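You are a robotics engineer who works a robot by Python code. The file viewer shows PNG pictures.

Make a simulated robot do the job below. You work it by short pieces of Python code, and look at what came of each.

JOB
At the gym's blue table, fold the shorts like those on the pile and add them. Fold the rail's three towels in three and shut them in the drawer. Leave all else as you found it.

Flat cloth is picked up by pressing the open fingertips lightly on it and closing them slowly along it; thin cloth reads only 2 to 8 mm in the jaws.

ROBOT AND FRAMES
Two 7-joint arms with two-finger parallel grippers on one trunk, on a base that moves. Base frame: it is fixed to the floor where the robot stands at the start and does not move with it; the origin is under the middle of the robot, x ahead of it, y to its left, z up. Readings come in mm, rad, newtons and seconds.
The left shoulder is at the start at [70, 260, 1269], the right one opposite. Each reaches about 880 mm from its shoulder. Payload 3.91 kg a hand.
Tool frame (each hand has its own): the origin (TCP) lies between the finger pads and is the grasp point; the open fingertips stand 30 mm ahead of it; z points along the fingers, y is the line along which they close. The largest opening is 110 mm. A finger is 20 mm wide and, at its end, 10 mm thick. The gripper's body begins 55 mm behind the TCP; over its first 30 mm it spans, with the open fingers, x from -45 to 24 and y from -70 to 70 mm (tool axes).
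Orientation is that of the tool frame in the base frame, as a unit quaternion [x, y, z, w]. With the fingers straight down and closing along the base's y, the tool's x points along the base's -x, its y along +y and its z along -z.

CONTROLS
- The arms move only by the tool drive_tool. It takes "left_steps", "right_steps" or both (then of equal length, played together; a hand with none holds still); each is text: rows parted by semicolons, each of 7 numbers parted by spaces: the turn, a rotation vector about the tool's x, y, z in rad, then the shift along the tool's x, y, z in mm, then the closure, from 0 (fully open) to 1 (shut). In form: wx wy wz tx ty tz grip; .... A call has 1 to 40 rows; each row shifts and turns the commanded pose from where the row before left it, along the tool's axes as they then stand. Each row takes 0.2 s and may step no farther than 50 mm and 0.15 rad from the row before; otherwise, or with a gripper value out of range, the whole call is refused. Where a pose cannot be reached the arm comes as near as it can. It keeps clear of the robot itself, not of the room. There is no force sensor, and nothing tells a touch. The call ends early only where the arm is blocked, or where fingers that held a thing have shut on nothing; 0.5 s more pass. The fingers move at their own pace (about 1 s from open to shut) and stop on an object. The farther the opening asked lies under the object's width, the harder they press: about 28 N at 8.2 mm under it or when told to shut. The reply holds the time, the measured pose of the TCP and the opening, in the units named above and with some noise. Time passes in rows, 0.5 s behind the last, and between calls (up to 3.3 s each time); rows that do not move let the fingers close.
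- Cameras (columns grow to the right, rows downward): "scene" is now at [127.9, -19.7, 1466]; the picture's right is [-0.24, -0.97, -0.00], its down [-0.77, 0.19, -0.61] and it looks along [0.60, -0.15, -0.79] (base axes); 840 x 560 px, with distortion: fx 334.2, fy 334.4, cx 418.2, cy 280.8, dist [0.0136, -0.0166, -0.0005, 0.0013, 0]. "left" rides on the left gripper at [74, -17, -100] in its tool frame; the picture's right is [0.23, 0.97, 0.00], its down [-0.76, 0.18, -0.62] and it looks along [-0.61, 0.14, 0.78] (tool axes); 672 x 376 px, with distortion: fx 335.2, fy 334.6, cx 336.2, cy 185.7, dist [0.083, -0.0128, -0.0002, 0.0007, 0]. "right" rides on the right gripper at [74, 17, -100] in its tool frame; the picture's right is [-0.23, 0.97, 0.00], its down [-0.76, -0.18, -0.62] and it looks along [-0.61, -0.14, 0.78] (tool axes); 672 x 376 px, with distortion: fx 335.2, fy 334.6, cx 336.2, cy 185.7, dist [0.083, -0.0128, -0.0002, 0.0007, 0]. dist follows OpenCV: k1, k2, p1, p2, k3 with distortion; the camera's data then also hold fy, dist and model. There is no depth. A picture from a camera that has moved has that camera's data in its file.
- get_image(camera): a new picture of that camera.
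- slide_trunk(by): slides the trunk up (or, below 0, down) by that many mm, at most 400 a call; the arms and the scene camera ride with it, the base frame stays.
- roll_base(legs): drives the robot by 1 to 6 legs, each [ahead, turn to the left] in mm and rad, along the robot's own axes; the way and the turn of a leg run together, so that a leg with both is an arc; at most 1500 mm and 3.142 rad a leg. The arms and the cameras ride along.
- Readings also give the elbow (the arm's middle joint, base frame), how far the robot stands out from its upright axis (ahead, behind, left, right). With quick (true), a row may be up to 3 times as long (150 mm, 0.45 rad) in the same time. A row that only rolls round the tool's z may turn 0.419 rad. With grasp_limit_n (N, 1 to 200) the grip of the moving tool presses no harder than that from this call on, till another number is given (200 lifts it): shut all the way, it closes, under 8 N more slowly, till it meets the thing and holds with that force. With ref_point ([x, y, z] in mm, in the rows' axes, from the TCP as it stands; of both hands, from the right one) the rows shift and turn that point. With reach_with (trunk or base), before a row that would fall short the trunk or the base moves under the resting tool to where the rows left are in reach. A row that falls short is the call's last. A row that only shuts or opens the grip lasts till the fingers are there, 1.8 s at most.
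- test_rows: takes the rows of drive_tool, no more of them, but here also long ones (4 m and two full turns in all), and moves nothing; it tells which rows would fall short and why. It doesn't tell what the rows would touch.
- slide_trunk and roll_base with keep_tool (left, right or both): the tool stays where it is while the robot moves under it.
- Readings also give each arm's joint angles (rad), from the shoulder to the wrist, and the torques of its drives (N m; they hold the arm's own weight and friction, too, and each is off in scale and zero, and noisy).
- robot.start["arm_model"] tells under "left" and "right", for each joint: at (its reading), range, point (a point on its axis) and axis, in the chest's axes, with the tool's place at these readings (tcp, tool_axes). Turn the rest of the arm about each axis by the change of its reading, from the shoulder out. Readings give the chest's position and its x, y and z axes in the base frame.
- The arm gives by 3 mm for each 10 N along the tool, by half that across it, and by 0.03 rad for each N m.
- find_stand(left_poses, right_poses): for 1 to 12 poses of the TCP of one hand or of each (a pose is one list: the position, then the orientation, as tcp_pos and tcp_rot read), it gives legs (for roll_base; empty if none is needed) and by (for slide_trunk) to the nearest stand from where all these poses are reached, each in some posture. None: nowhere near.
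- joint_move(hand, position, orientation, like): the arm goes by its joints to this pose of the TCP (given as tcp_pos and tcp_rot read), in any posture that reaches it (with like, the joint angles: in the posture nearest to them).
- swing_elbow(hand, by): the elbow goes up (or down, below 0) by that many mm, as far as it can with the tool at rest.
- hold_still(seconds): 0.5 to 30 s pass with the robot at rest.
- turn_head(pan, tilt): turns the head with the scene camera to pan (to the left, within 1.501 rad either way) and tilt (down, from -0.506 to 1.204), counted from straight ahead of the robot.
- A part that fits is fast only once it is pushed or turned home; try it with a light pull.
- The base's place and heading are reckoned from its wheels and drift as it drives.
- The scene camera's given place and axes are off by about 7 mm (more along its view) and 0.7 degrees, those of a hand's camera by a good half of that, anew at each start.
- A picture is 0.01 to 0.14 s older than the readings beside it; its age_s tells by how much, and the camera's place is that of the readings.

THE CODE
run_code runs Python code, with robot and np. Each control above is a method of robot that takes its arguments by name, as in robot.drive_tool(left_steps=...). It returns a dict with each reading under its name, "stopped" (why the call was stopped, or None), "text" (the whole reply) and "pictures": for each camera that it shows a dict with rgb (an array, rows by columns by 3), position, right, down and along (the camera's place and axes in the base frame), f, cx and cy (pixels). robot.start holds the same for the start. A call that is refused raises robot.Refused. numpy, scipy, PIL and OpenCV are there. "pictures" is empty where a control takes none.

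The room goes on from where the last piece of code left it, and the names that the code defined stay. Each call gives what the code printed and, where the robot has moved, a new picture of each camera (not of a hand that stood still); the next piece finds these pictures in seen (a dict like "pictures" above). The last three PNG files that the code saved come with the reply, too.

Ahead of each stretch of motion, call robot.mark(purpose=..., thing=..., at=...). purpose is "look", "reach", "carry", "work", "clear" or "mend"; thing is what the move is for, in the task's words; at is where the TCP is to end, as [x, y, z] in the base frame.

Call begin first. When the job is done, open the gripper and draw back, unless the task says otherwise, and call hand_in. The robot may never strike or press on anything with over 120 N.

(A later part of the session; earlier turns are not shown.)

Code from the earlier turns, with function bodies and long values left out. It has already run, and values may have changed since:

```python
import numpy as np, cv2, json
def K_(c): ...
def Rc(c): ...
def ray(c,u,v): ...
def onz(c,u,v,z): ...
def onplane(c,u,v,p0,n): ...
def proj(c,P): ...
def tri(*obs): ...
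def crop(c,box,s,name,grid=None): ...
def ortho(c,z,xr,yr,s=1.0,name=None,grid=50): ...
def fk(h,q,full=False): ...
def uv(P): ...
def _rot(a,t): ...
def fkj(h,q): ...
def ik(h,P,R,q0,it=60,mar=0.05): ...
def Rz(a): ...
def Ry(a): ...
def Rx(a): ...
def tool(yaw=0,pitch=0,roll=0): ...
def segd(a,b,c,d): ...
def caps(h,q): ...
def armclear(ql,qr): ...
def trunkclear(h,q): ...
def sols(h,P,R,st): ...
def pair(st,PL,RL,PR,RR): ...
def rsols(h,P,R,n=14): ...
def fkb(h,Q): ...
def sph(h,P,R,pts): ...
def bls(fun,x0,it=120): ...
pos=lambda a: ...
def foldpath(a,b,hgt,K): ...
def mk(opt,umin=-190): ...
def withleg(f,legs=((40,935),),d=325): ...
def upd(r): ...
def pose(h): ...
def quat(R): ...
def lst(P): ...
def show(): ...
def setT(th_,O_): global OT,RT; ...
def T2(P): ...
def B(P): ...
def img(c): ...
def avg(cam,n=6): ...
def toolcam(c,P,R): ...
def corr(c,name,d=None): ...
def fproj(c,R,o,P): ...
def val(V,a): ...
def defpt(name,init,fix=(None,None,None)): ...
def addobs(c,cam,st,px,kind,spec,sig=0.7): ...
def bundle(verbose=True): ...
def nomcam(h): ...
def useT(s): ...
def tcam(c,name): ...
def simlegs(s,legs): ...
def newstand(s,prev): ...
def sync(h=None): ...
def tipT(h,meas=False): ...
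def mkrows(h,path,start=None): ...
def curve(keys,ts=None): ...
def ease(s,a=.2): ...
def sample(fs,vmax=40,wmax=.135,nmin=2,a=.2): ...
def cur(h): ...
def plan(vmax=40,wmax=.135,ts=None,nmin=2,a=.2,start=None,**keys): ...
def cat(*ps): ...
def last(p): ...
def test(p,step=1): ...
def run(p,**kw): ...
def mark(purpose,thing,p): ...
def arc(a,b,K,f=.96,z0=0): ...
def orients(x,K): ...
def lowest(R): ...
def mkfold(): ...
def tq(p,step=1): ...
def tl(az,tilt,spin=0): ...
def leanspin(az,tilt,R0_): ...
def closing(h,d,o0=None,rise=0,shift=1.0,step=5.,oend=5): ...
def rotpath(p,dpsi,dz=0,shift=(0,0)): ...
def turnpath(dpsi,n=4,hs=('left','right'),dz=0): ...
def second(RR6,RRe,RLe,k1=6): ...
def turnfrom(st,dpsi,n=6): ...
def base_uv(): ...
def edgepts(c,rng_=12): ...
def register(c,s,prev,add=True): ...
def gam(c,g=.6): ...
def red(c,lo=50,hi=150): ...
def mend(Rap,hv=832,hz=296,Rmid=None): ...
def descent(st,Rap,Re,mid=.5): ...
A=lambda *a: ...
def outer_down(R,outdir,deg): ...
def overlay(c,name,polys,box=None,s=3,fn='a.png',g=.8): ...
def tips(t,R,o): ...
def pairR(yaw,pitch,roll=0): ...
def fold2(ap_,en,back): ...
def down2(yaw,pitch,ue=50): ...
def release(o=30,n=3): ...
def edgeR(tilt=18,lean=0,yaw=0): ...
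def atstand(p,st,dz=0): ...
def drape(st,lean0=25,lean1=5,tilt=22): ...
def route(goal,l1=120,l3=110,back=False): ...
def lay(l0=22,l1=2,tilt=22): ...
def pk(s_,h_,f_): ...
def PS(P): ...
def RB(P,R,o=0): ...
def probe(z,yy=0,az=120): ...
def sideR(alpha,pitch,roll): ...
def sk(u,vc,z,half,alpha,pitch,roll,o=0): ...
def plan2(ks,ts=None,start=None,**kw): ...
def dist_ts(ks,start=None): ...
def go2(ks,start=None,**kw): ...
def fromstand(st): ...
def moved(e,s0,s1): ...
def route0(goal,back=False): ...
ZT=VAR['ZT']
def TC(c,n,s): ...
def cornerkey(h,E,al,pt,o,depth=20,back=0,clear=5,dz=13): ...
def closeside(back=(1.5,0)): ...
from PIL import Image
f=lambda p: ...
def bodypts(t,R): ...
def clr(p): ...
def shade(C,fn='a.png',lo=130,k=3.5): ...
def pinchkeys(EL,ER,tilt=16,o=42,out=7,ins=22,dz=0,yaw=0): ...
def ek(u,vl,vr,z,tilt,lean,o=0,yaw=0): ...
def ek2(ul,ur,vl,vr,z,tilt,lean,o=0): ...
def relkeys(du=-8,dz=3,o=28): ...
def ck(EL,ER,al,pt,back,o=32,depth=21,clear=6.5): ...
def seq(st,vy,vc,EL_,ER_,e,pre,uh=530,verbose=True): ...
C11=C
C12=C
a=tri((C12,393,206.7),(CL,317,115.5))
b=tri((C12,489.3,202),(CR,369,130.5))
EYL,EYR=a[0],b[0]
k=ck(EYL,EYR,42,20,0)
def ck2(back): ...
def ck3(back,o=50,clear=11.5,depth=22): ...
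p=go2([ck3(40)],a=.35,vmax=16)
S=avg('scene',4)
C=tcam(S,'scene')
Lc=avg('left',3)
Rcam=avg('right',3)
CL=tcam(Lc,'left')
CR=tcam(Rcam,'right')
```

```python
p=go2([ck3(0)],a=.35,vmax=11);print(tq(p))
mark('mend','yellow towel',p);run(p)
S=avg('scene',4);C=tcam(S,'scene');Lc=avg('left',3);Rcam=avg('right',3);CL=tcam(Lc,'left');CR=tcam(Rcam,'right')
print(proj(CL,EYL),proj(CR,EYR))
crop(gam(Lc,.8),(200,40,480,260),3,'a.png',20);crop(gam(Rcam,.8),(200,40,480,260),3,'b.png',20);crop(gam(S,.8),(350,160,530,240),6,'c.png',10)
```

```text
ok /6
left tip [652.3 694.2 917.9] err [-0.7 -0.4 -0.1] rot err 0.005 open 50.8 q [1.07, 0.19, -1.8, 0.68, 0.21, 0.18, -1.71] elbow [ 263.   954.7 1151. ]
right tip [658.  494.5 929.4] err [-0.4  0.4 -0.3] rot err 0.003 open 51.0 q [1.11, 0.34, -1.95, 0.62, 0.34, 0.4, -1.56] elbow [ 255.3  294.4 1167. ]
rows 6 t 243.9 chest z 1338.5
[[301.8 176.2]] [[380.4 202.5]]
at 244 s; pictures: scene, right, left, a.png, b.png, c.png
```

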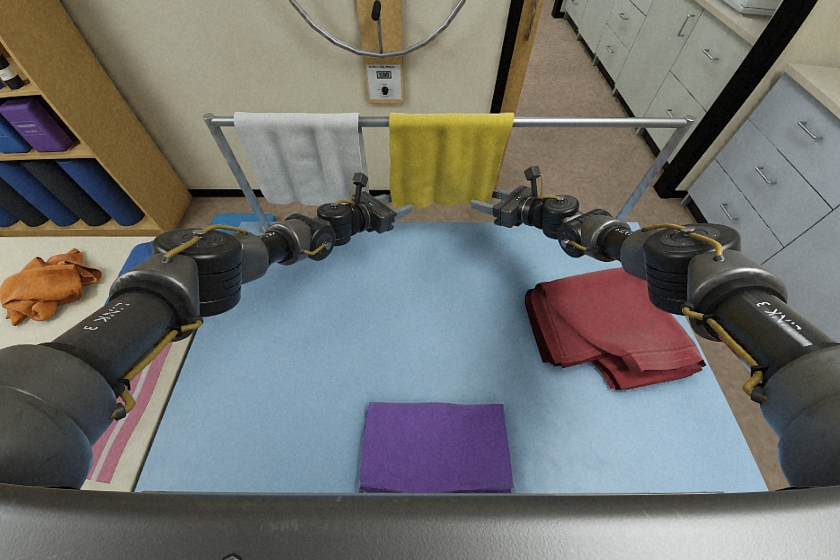

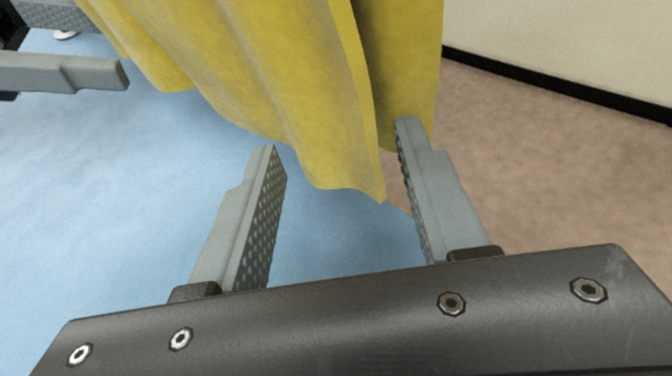

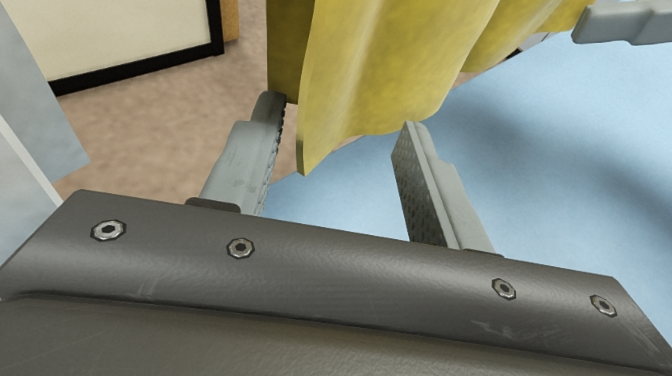

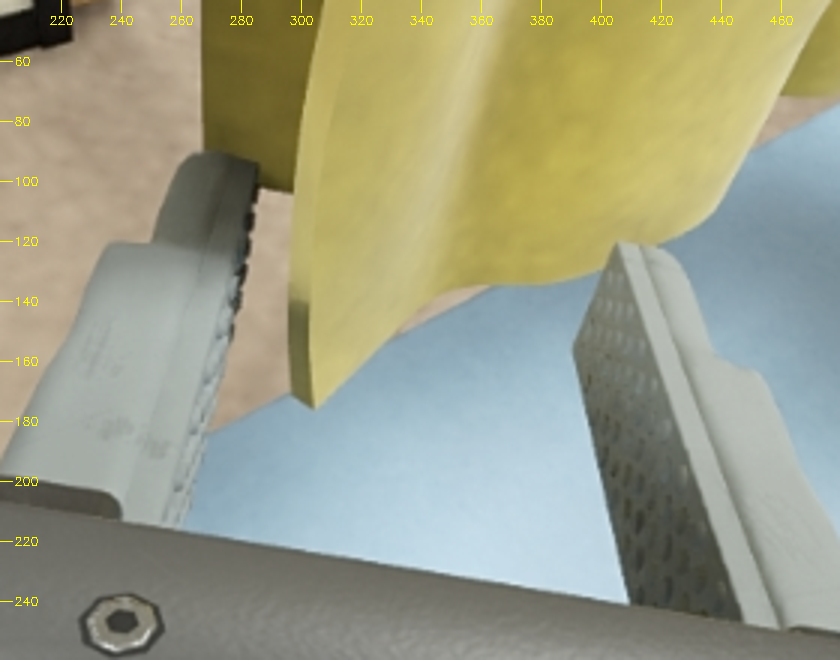

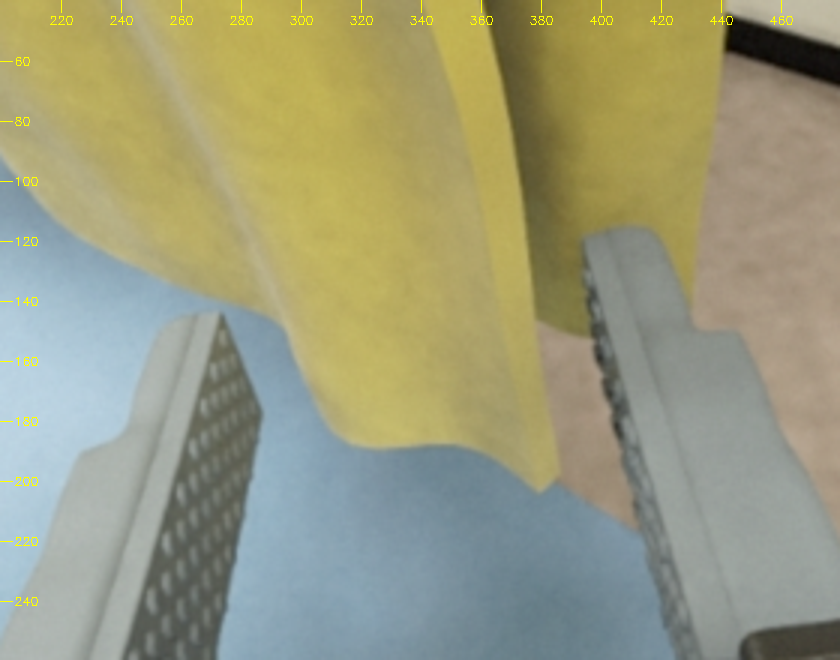

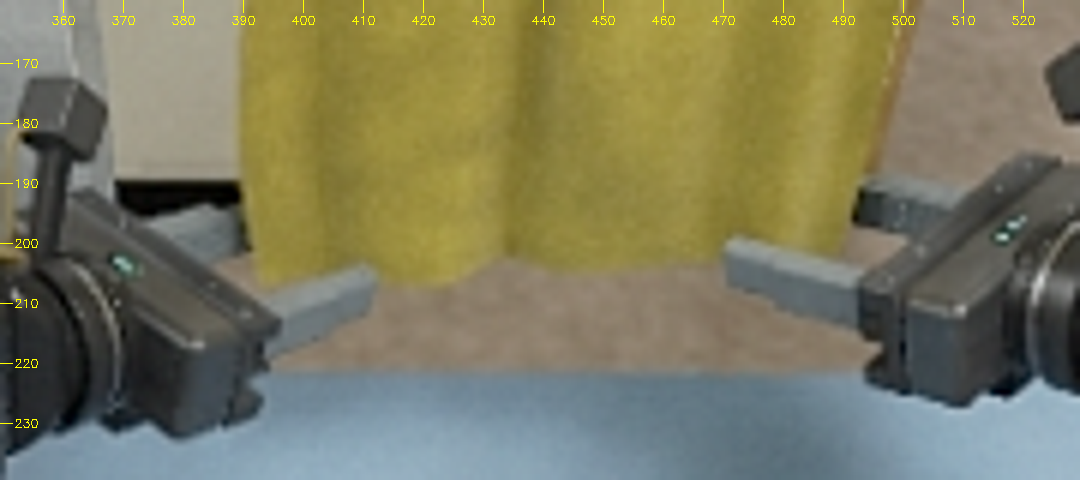

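```python
def closeside2(f=.2):
    out={}
    for h in('left','right'):
        t,R,o=cur(h);n=R[:,1]*np.sign(R[0,1])
        out[h]=[(t+n*f*(o-max(op,4)),R,op) for op in (42,34,26,19,12,0,0,0)]
    return out
p=closeside2();print(tq(p));mark('reach','yellow towel',p);run(p)
Lc=avg('left',2);Rcam=avg('right',2)
crop(gam(Lc,.8),(200,40,480,260),3,'a.png',20);crop(gam(Rcam,.8),(200,40,480,260),3,'b.png',20)
```

```text
ok /8
left tip [659.2 700.8 918. ] err [-0.2 -0.5  0. ] rot err 0.005 open 4.3 q [1.07, 0.18, -1.8, 0.62, 0.21, 0.22, -1.71] elbow [ 263.8  949.7 1151. ]
right tip [664.4 488.1 929.2] err [-0.5  0.6 -0.5] rot err 0.003 open 12.5 q [1.1, 0.31, -1.93, 0.53, 0.34, 0.46, -1.56] elbow [ 255.5  305.2 1161. ]
rows 8 t 245.6 chest z 1338.5
at 247 s; pictures: scene, right, left, a.png, b.png
```

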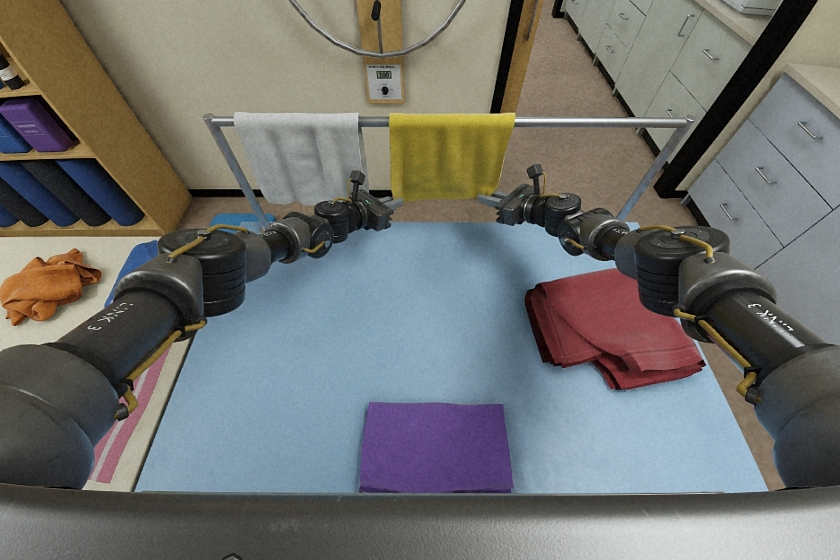

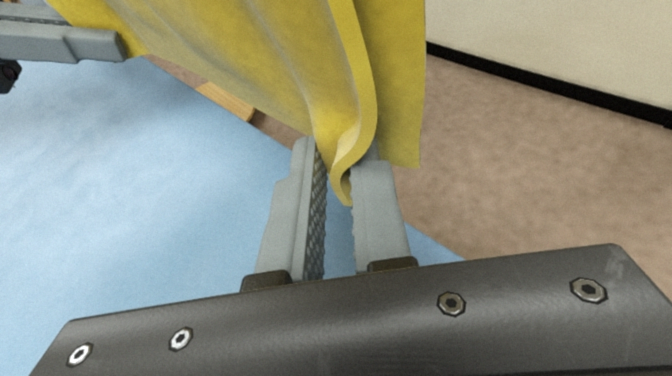

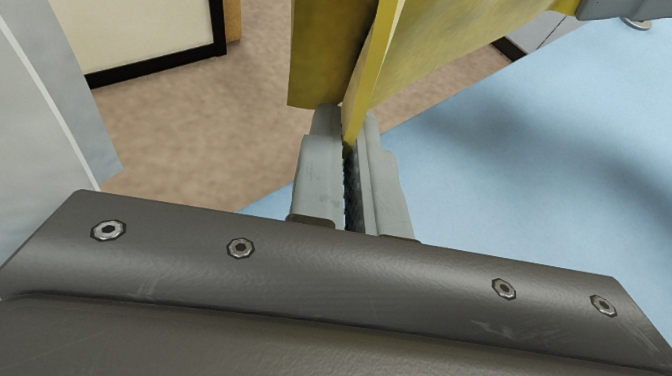

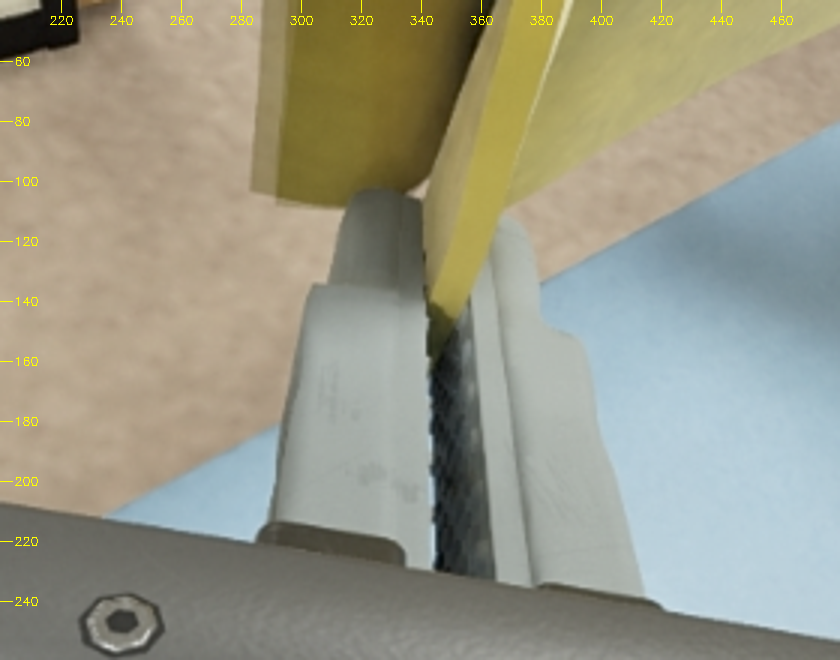

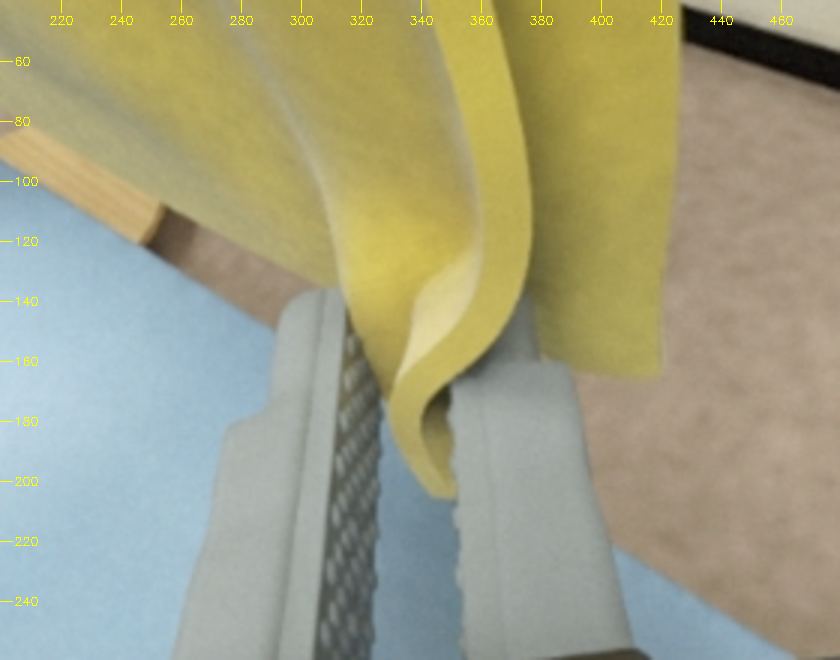

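```python
r=robot.get_image(camera='right');print({k:v for k,v in r.items() if 'opening' in k or k=='t'})
Rcam=avg('right',3);crop(gam(Rcam,.8),(250,60,430,240),5,'b.png',20)
```

```text
{}
at 247 s; pictures: b.png
```

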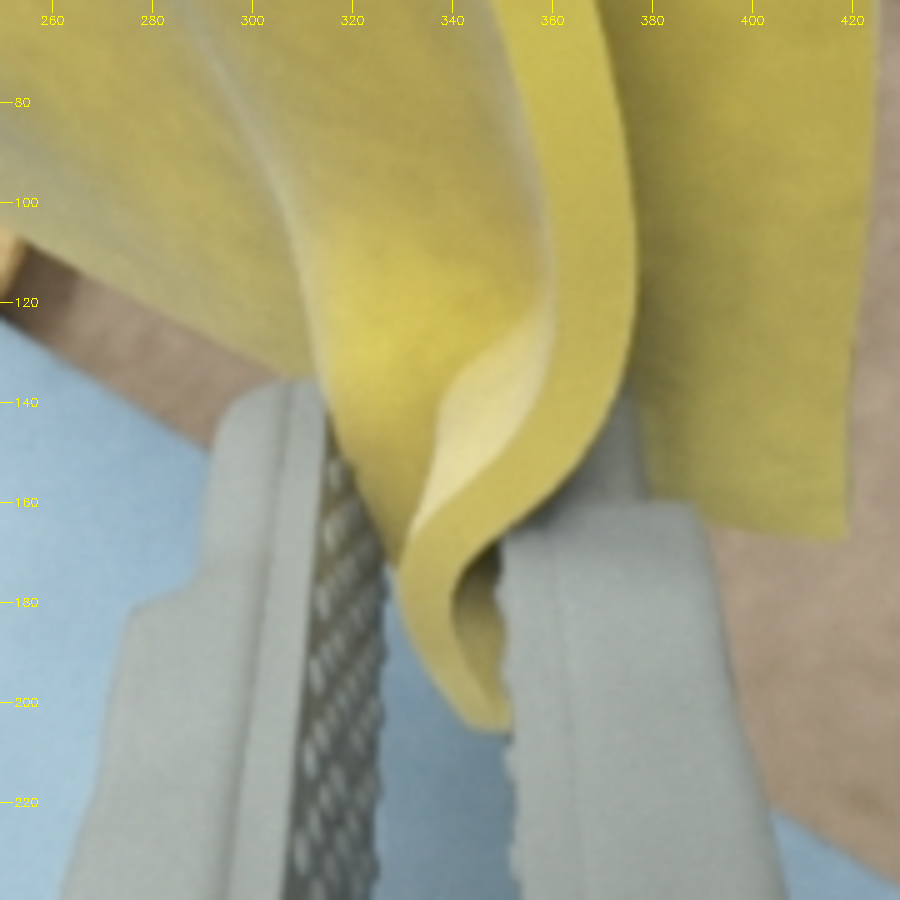

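```python
vy=594
p=go2([sk(600,vy,950,108,44,19,22)],a=.3,vmax=22);print(tq(p))
mark('carry','yellow towel',p);run(p)
Lc=avg('left',2);Rcam=avg('right',2)
crop(gam(Lc,.8),(200,40,480,260),3,'a.png',20);crop(gam(Rcam,.8),(200,40,480,260),3,'b.png',20)
```

```text
ok /5
left tip [598.9 700.7 949.8] err [-1.1 -1.3 -0.2] rot err 0.003 open 4.6 q [1.05, 0.41, -1.68, 1.17, 0.15, -0.05, -1.5] elbow [ 246.1 1037.  1158. ]
right tip [598.8 487.9 949.8] err [-1.2  1.9 -0.2] rot err 0.006 open 12.7 q [1.15, 0.58, -1.92, 1.16, 0.31, 0.13, -1.34] elbow [ 230.1  210.3 1194. ]
rows 5 t 248.1 chest z 1338.5
at 249 s; pictures: scene, right, left, a.png, b.png
```

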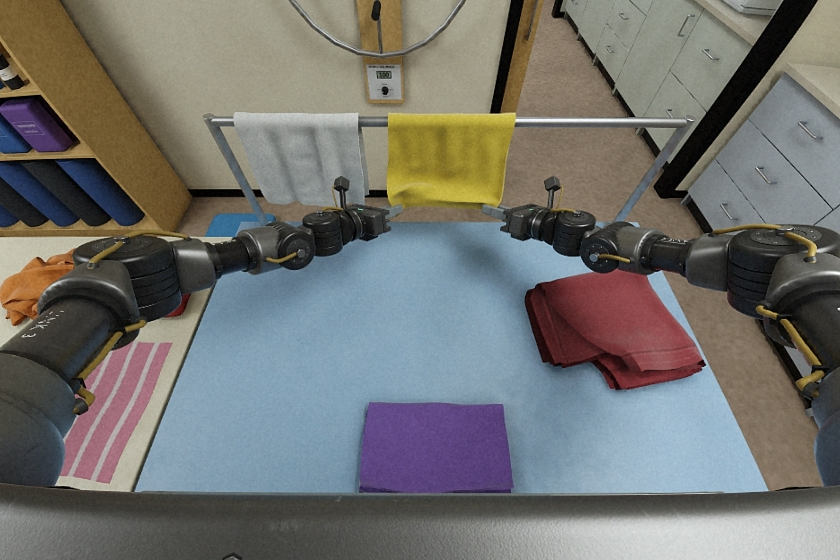

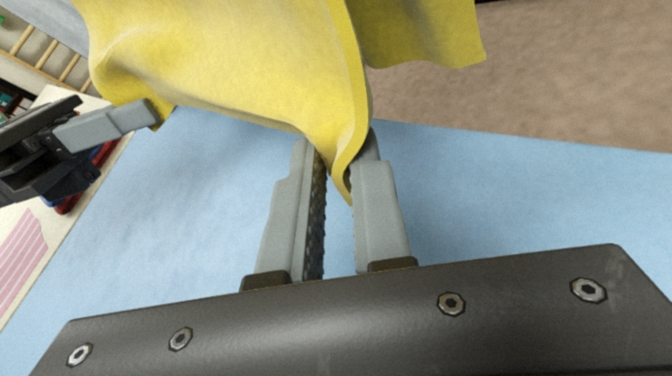

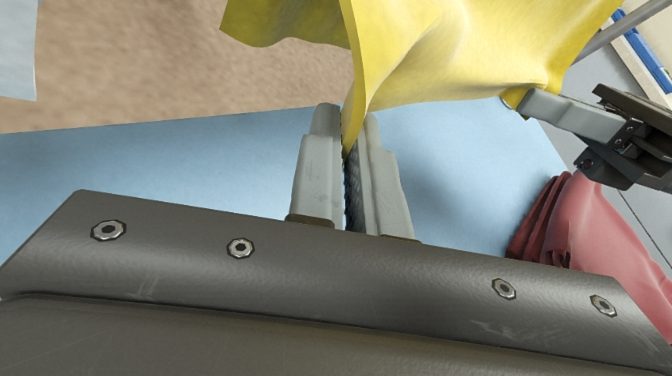

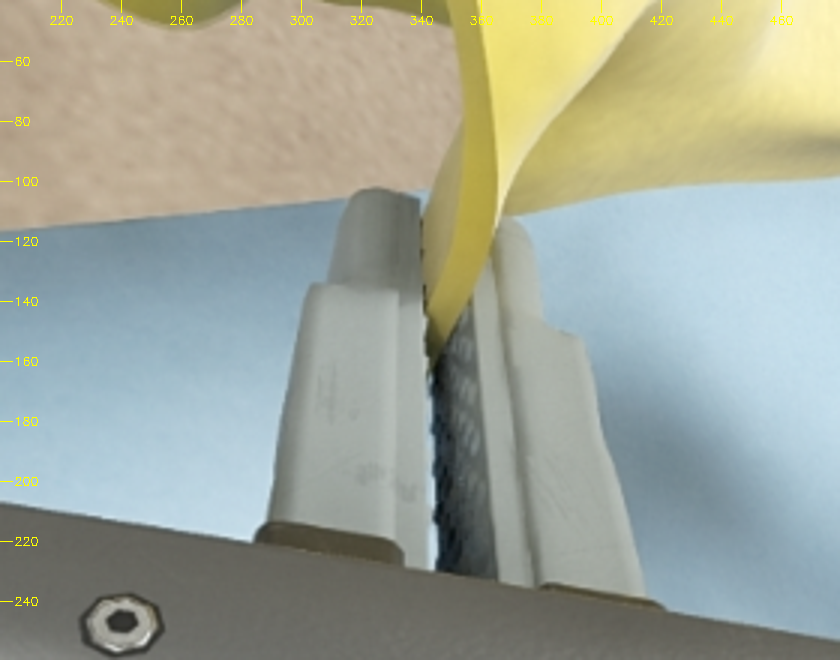

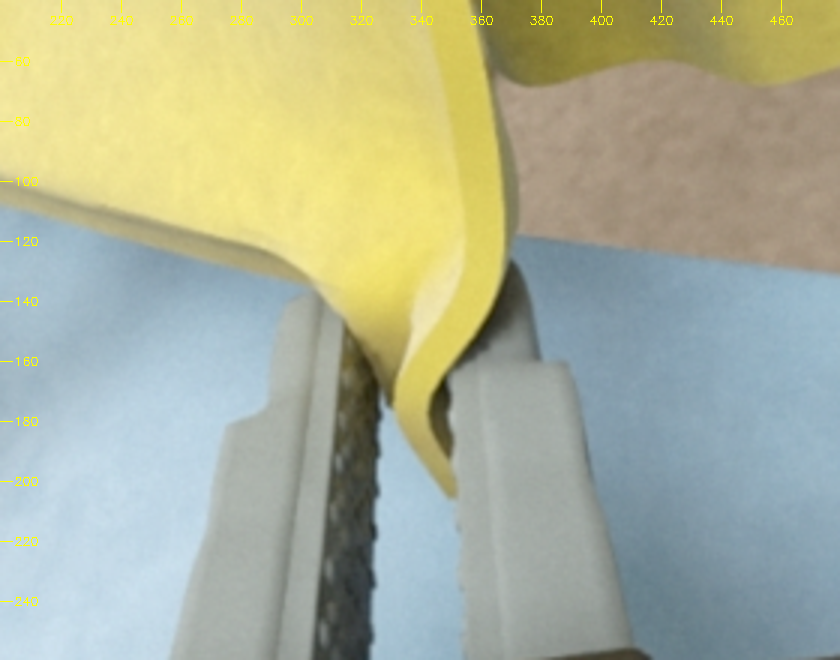

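```python
ks=[sk(535,vy,1085,104,49,20,88),sk(520,vy+10,1240,104,52,20,150),sk(385,vy+35,1440,104,55,18,162)]
p=go2(ks,vmax=32,a=.2);print(tq(p))
mark('carry','yellow towel',p);run(p)
S=avg('scene',2);Image.fromarray(S['rgb']).resize((1260,840),Image.LANCZOS).save('s.png')
```

```text
ok /36
left tip [ 384.4  732.2 1440.2] err [-0.6 -0.8  0.2] rot err 0.007 open 4.2 q [1.71, 0.75, -0.85, 2.19, -1.11, -0.12, 1.86] elbow [ 223.6 1154.6 1399. ]
right tip [ 384.6  524.  1440.1] err [-0.4 -1.   0.1] rot err 0.001 open 3.2 q [1.89, 0.97, -1.17, 2.18, -0.82, 0.03, 1.79] elbow [ 151.4   97.7 1424. ]
rows 36 t 256.2 chest z 1337.9
at 257 s; pictures: scene, right, left, s.png
```

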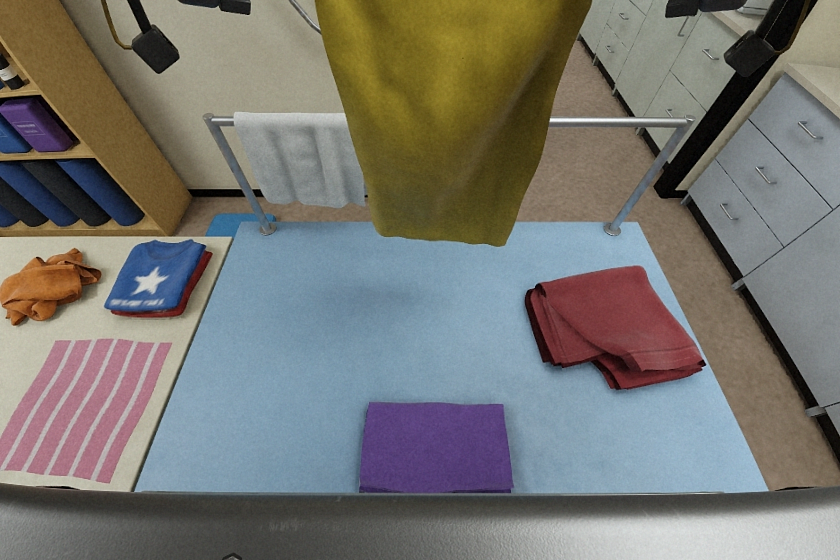

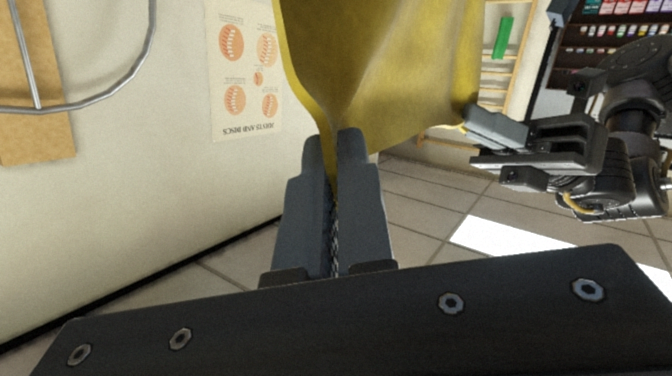

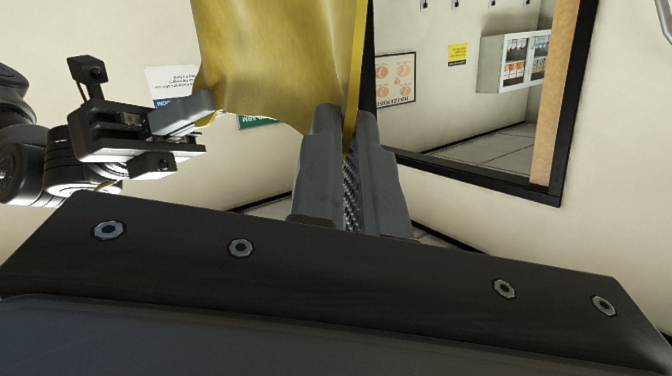

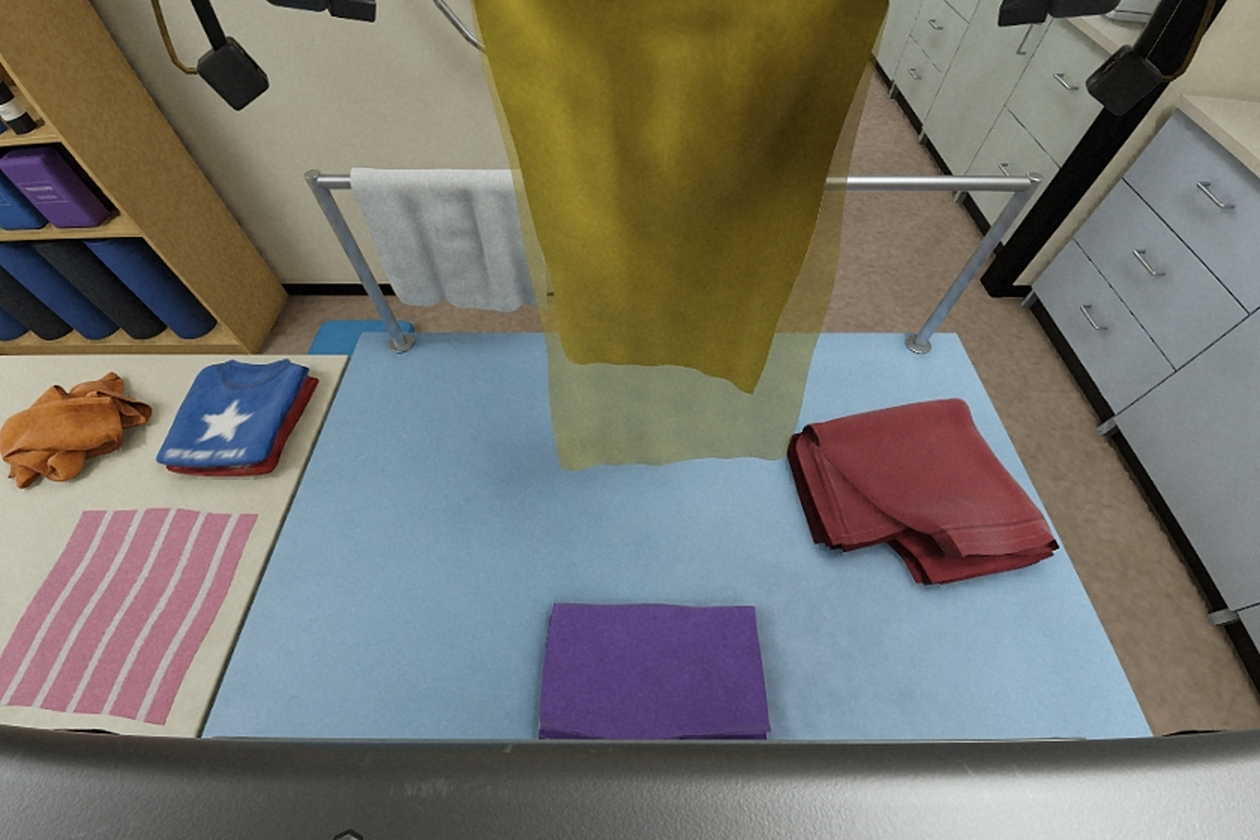

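```python
vc=678
p=go2([sk(600,vc,1316,104.5,53,19,174)],vmax=20,a=.4);print(tq(p))
mark('carry','yellow towel',p);run(p)
for i in range(6):
    c=img('scene');m=(c['rgb'][...,2].astype(int)<c['rgb'][...,0].astype(int)-50)&(c['rgb'][...,1]>c['rgb'][...,0]*.7);col=m[150:330,380:440];print(np.where(col.any(1))[0].max()+150,end=' ')
S=avg('scene',5);C=tcam(S,'scene');shade(C);crop(gam(S,.8),(290,120,530,300),4.5,'b.png',20)
```

```text
ok /22
left tip [ 599.8  782.4 1315.9] err [-0.2 -0.1 -0.1] rot err 0.003 open 4.2 q [1.43, 0.65, -0.99, 1.46, -0.83, 0.04, 1.27] elbow [ 252.6 1122.7 1312. ]
right tip [ 600.   573.5 1316.4] err [-0.   0.   0.4] rot err 0.004 open 3.2 q [1.6, 0.61, -1.35, 1.48, -0.58, 0.06, 1.45] elbow [ 257.3  200.2 1357. ]
rows 22 t 265.5 chest z 1338.5
241 242 243 243 242 242
at 267 s; pictures: scene, right, left, a.png, b.png
```

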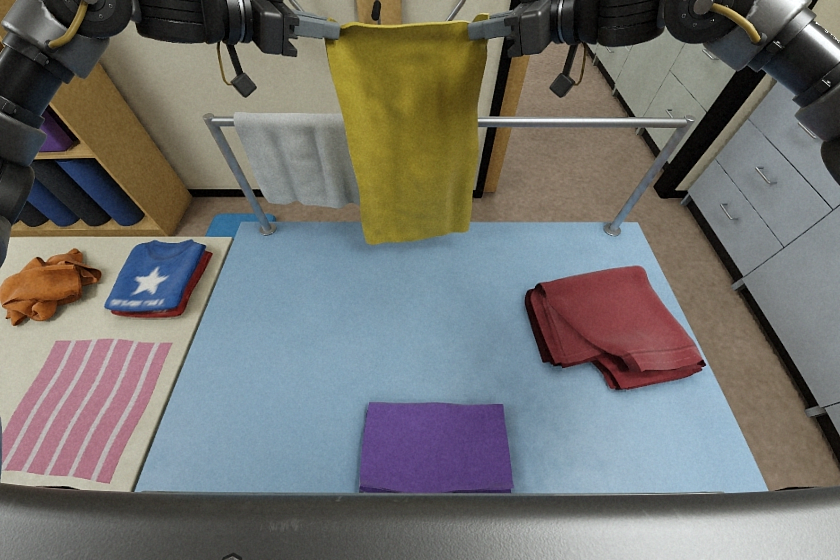

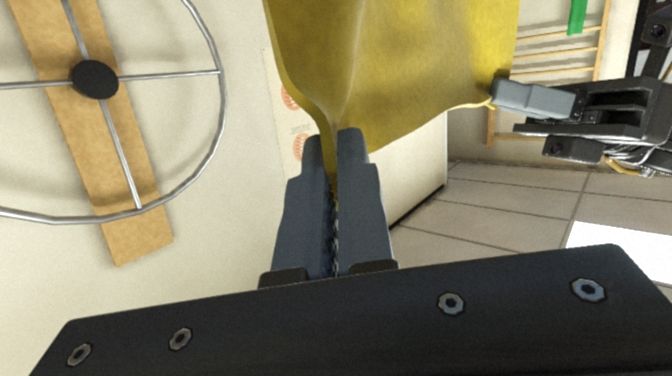

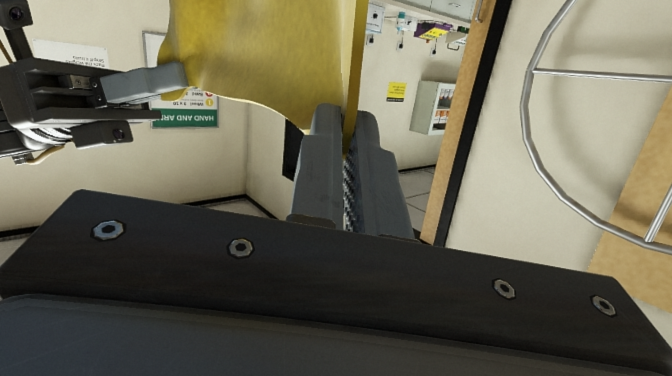

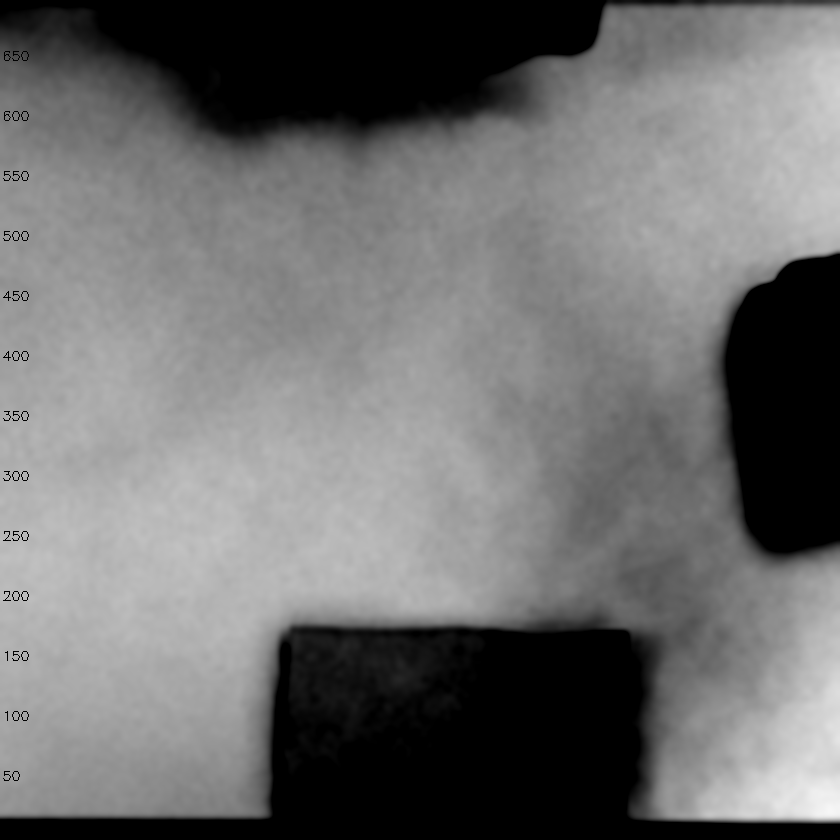

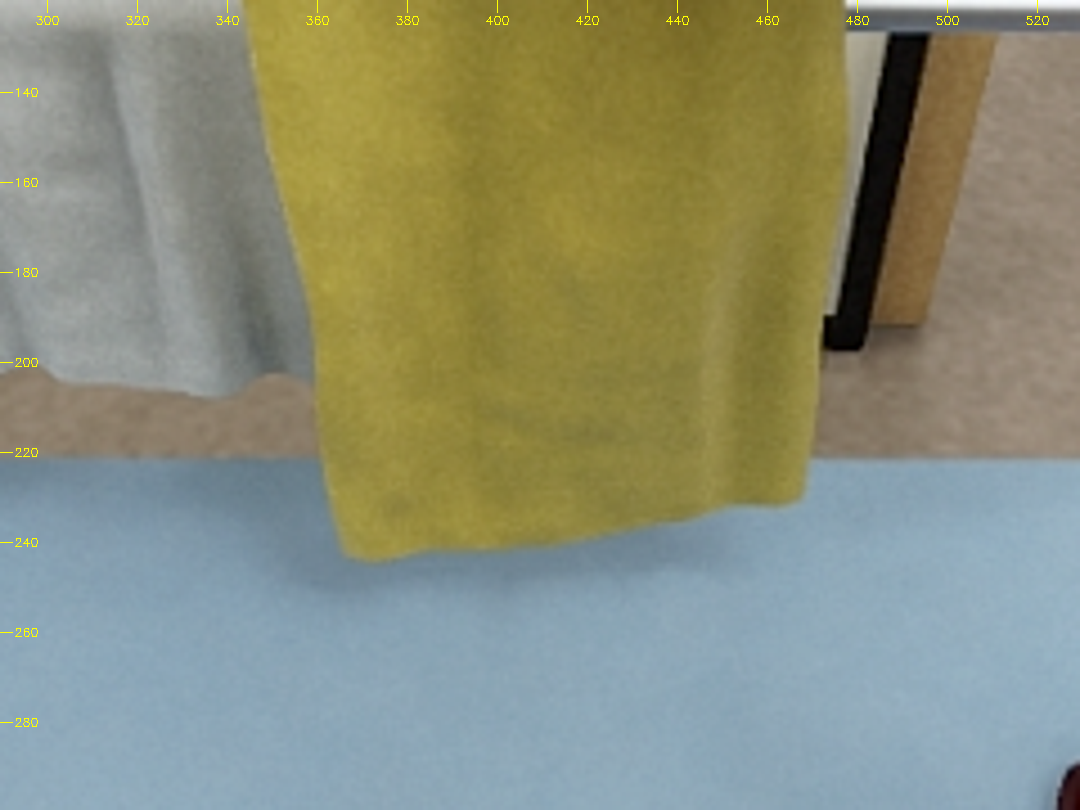

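```python
print(onplane(C,366,243,A(600,0,0),A(1,0,0)),onplane(C,468,231,A(600,0,0),A(1,0,0)))
def skd(u,vc,z,half,al,pt,roll,o=0,du=0,dz=0):
    a,b=sk(u,vc,z,half,al,pt,roll,o);return (a[0]+A(du,0,dz),a[1],o),(b[0]-A(du,0,dz),b[1],o)
hf=104.5
ks=[skd(592,vc,1290,hf,54,20,177,dz=2),skd(538,vc,1264,hf,57,22,180,dz=3),skd(412,vc,1139,hf,62,27,180,dz=3),skd(259,vc,986,hf,68,33,184,dz=3)]
p=go2(ks,vmax=26,a=.15);print(tq(p));clr(p)
mark('work','yellow towel',p);run(p)
S=avg('scene',6);C=tcam(S,'scene')
ortho(C,ZT+8,(100,700),(400,1000),1.6,'a.png');crop(gam(S,.8),(270,220,550,420),3.8,'b.png',20)
```

```text
[600.  797.7 813.3] [600.  521.3 862.4]
ok /24
left body over table min z 967.0 over pile None max u 614.0
right body over table min z 961.0 over pile 980.0 max u 614.0
left tip [259.3 782.5 988.3] err [ 0.3 -0.  -0.7] rot err 0.005 open 4.1 q [0.55, 1.03, -1.09, 2.29, -0.48, -0.29, 1.06] elbow [  63.5 1226.1 1161. ]
right tip [259.6 573.  982.7] err [ 0.6 -0.5 -0.3] rot err 0.004 open 3.2 q [0.88, 0.93, -1.57, 2.28, -0.26, -0.41, 1.1] elbow [ 124.8  109.1 1179. ]
rows 24 t 272.0 chest z 1337.7
at 272 s; pictures: scene, right, left, a.png, b.png
```

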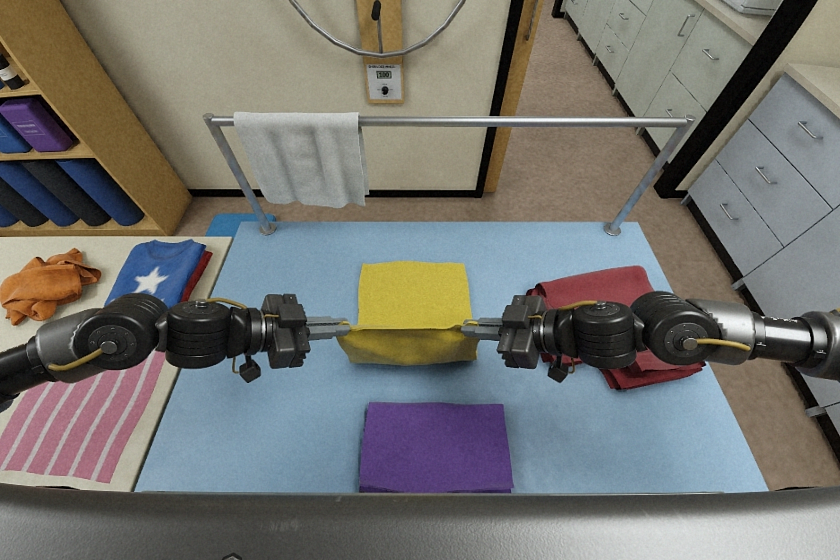

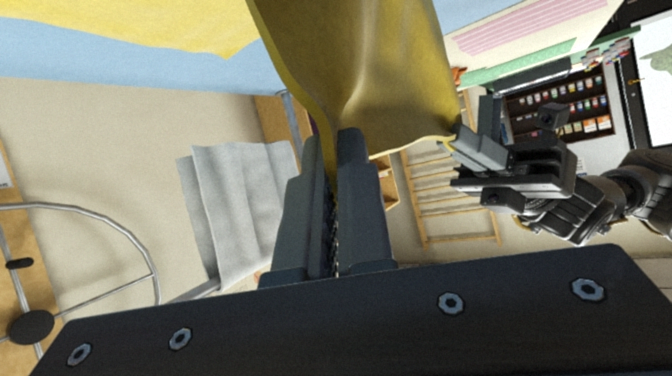

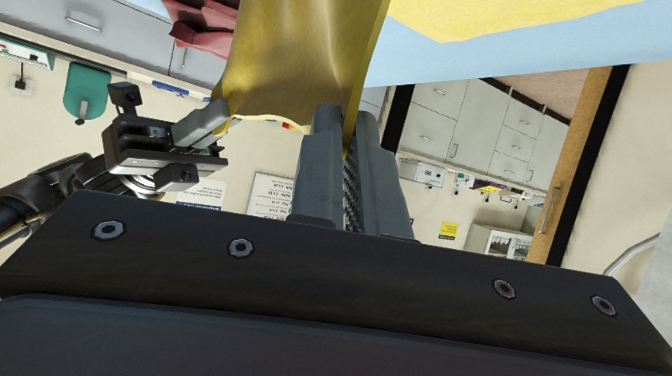

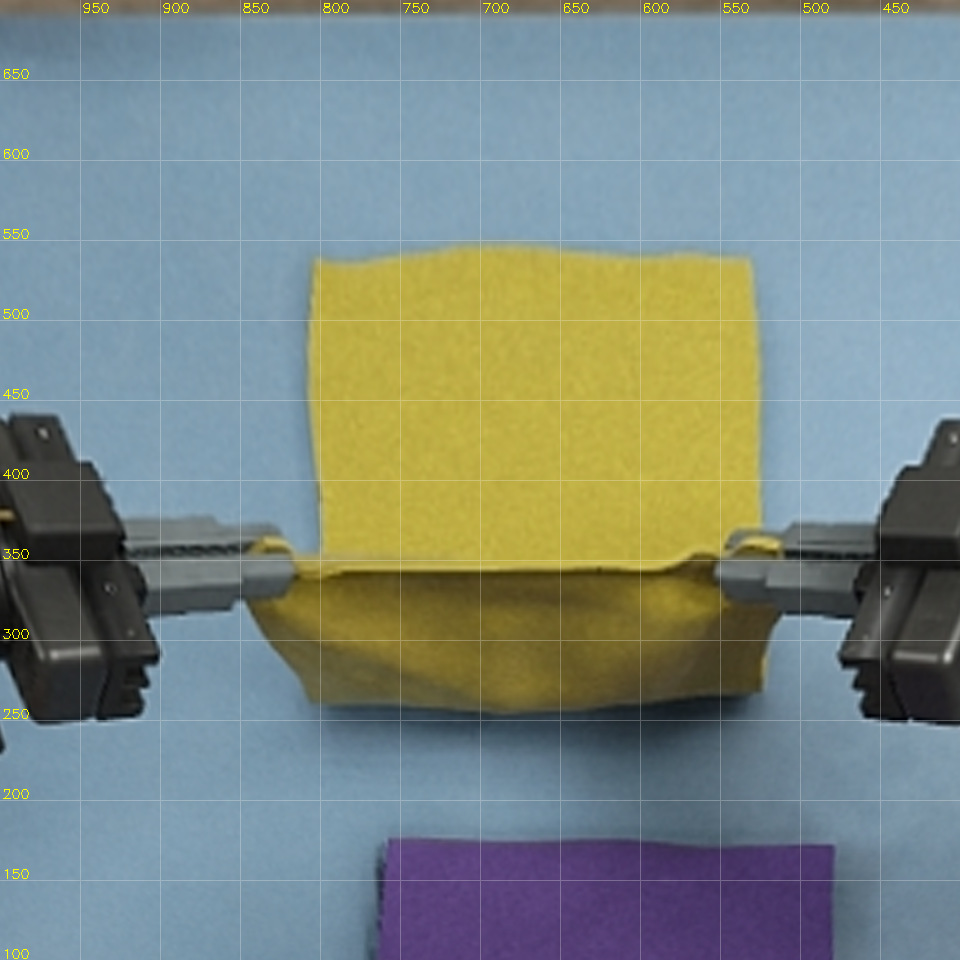

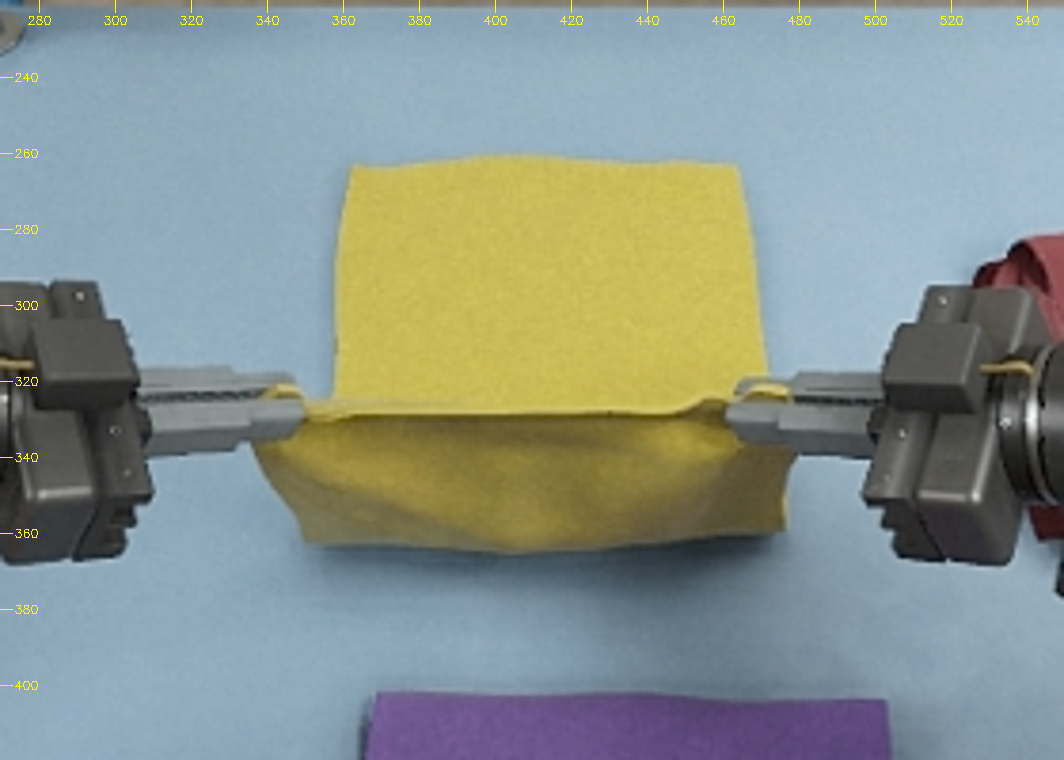

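```python
ks=[skd(230,675,948,hf,70,35,196,dz=2),skd(286,672,888,hf,72,37,222,du=-1),skd(351,670,828,hf,73,39,246,du=-2)]
p=go2(ks,vmax=24,a=.2);print(tq(p));clr(p)
mark('work','yellow towel',p);run(p)
S=avg('scene',6);C=tcam(S,'scene')
ortho(C,ZT+12,(150,620),(400,950),1.8,'a.png');crop(gam(S,.8),(270,230,550,420),3.8,'b.png',20)
```

```text
ok /12
left body over table min z 824.0 over pile None max u 395.0
right body over table min z 824.0 over pile 889.0 max u 399.0
left tip [349.2 774.7 828.3] err [0.2 0.2 0.3] rot err 0.003 open 4.1 q [0.57, 0.71, -1.11, 1.6, -0.6, -0.04, 1.8] elbow [ 112.8 1139.9 1089. ]
right tip [353.3 565.5 827.7] err [ 0.3 -0.  -0.3] rot err 0.004 open 3.2 q [0.8, 0.68, -1.52, 1.59, -0.35, -0.01, 1.96] elbow [ 157.1  179.9 1120. ]
rows 12 t 275.1 chest z 1337.3
at 275 s; pictures: scene, right, left, a.png, b.png
```

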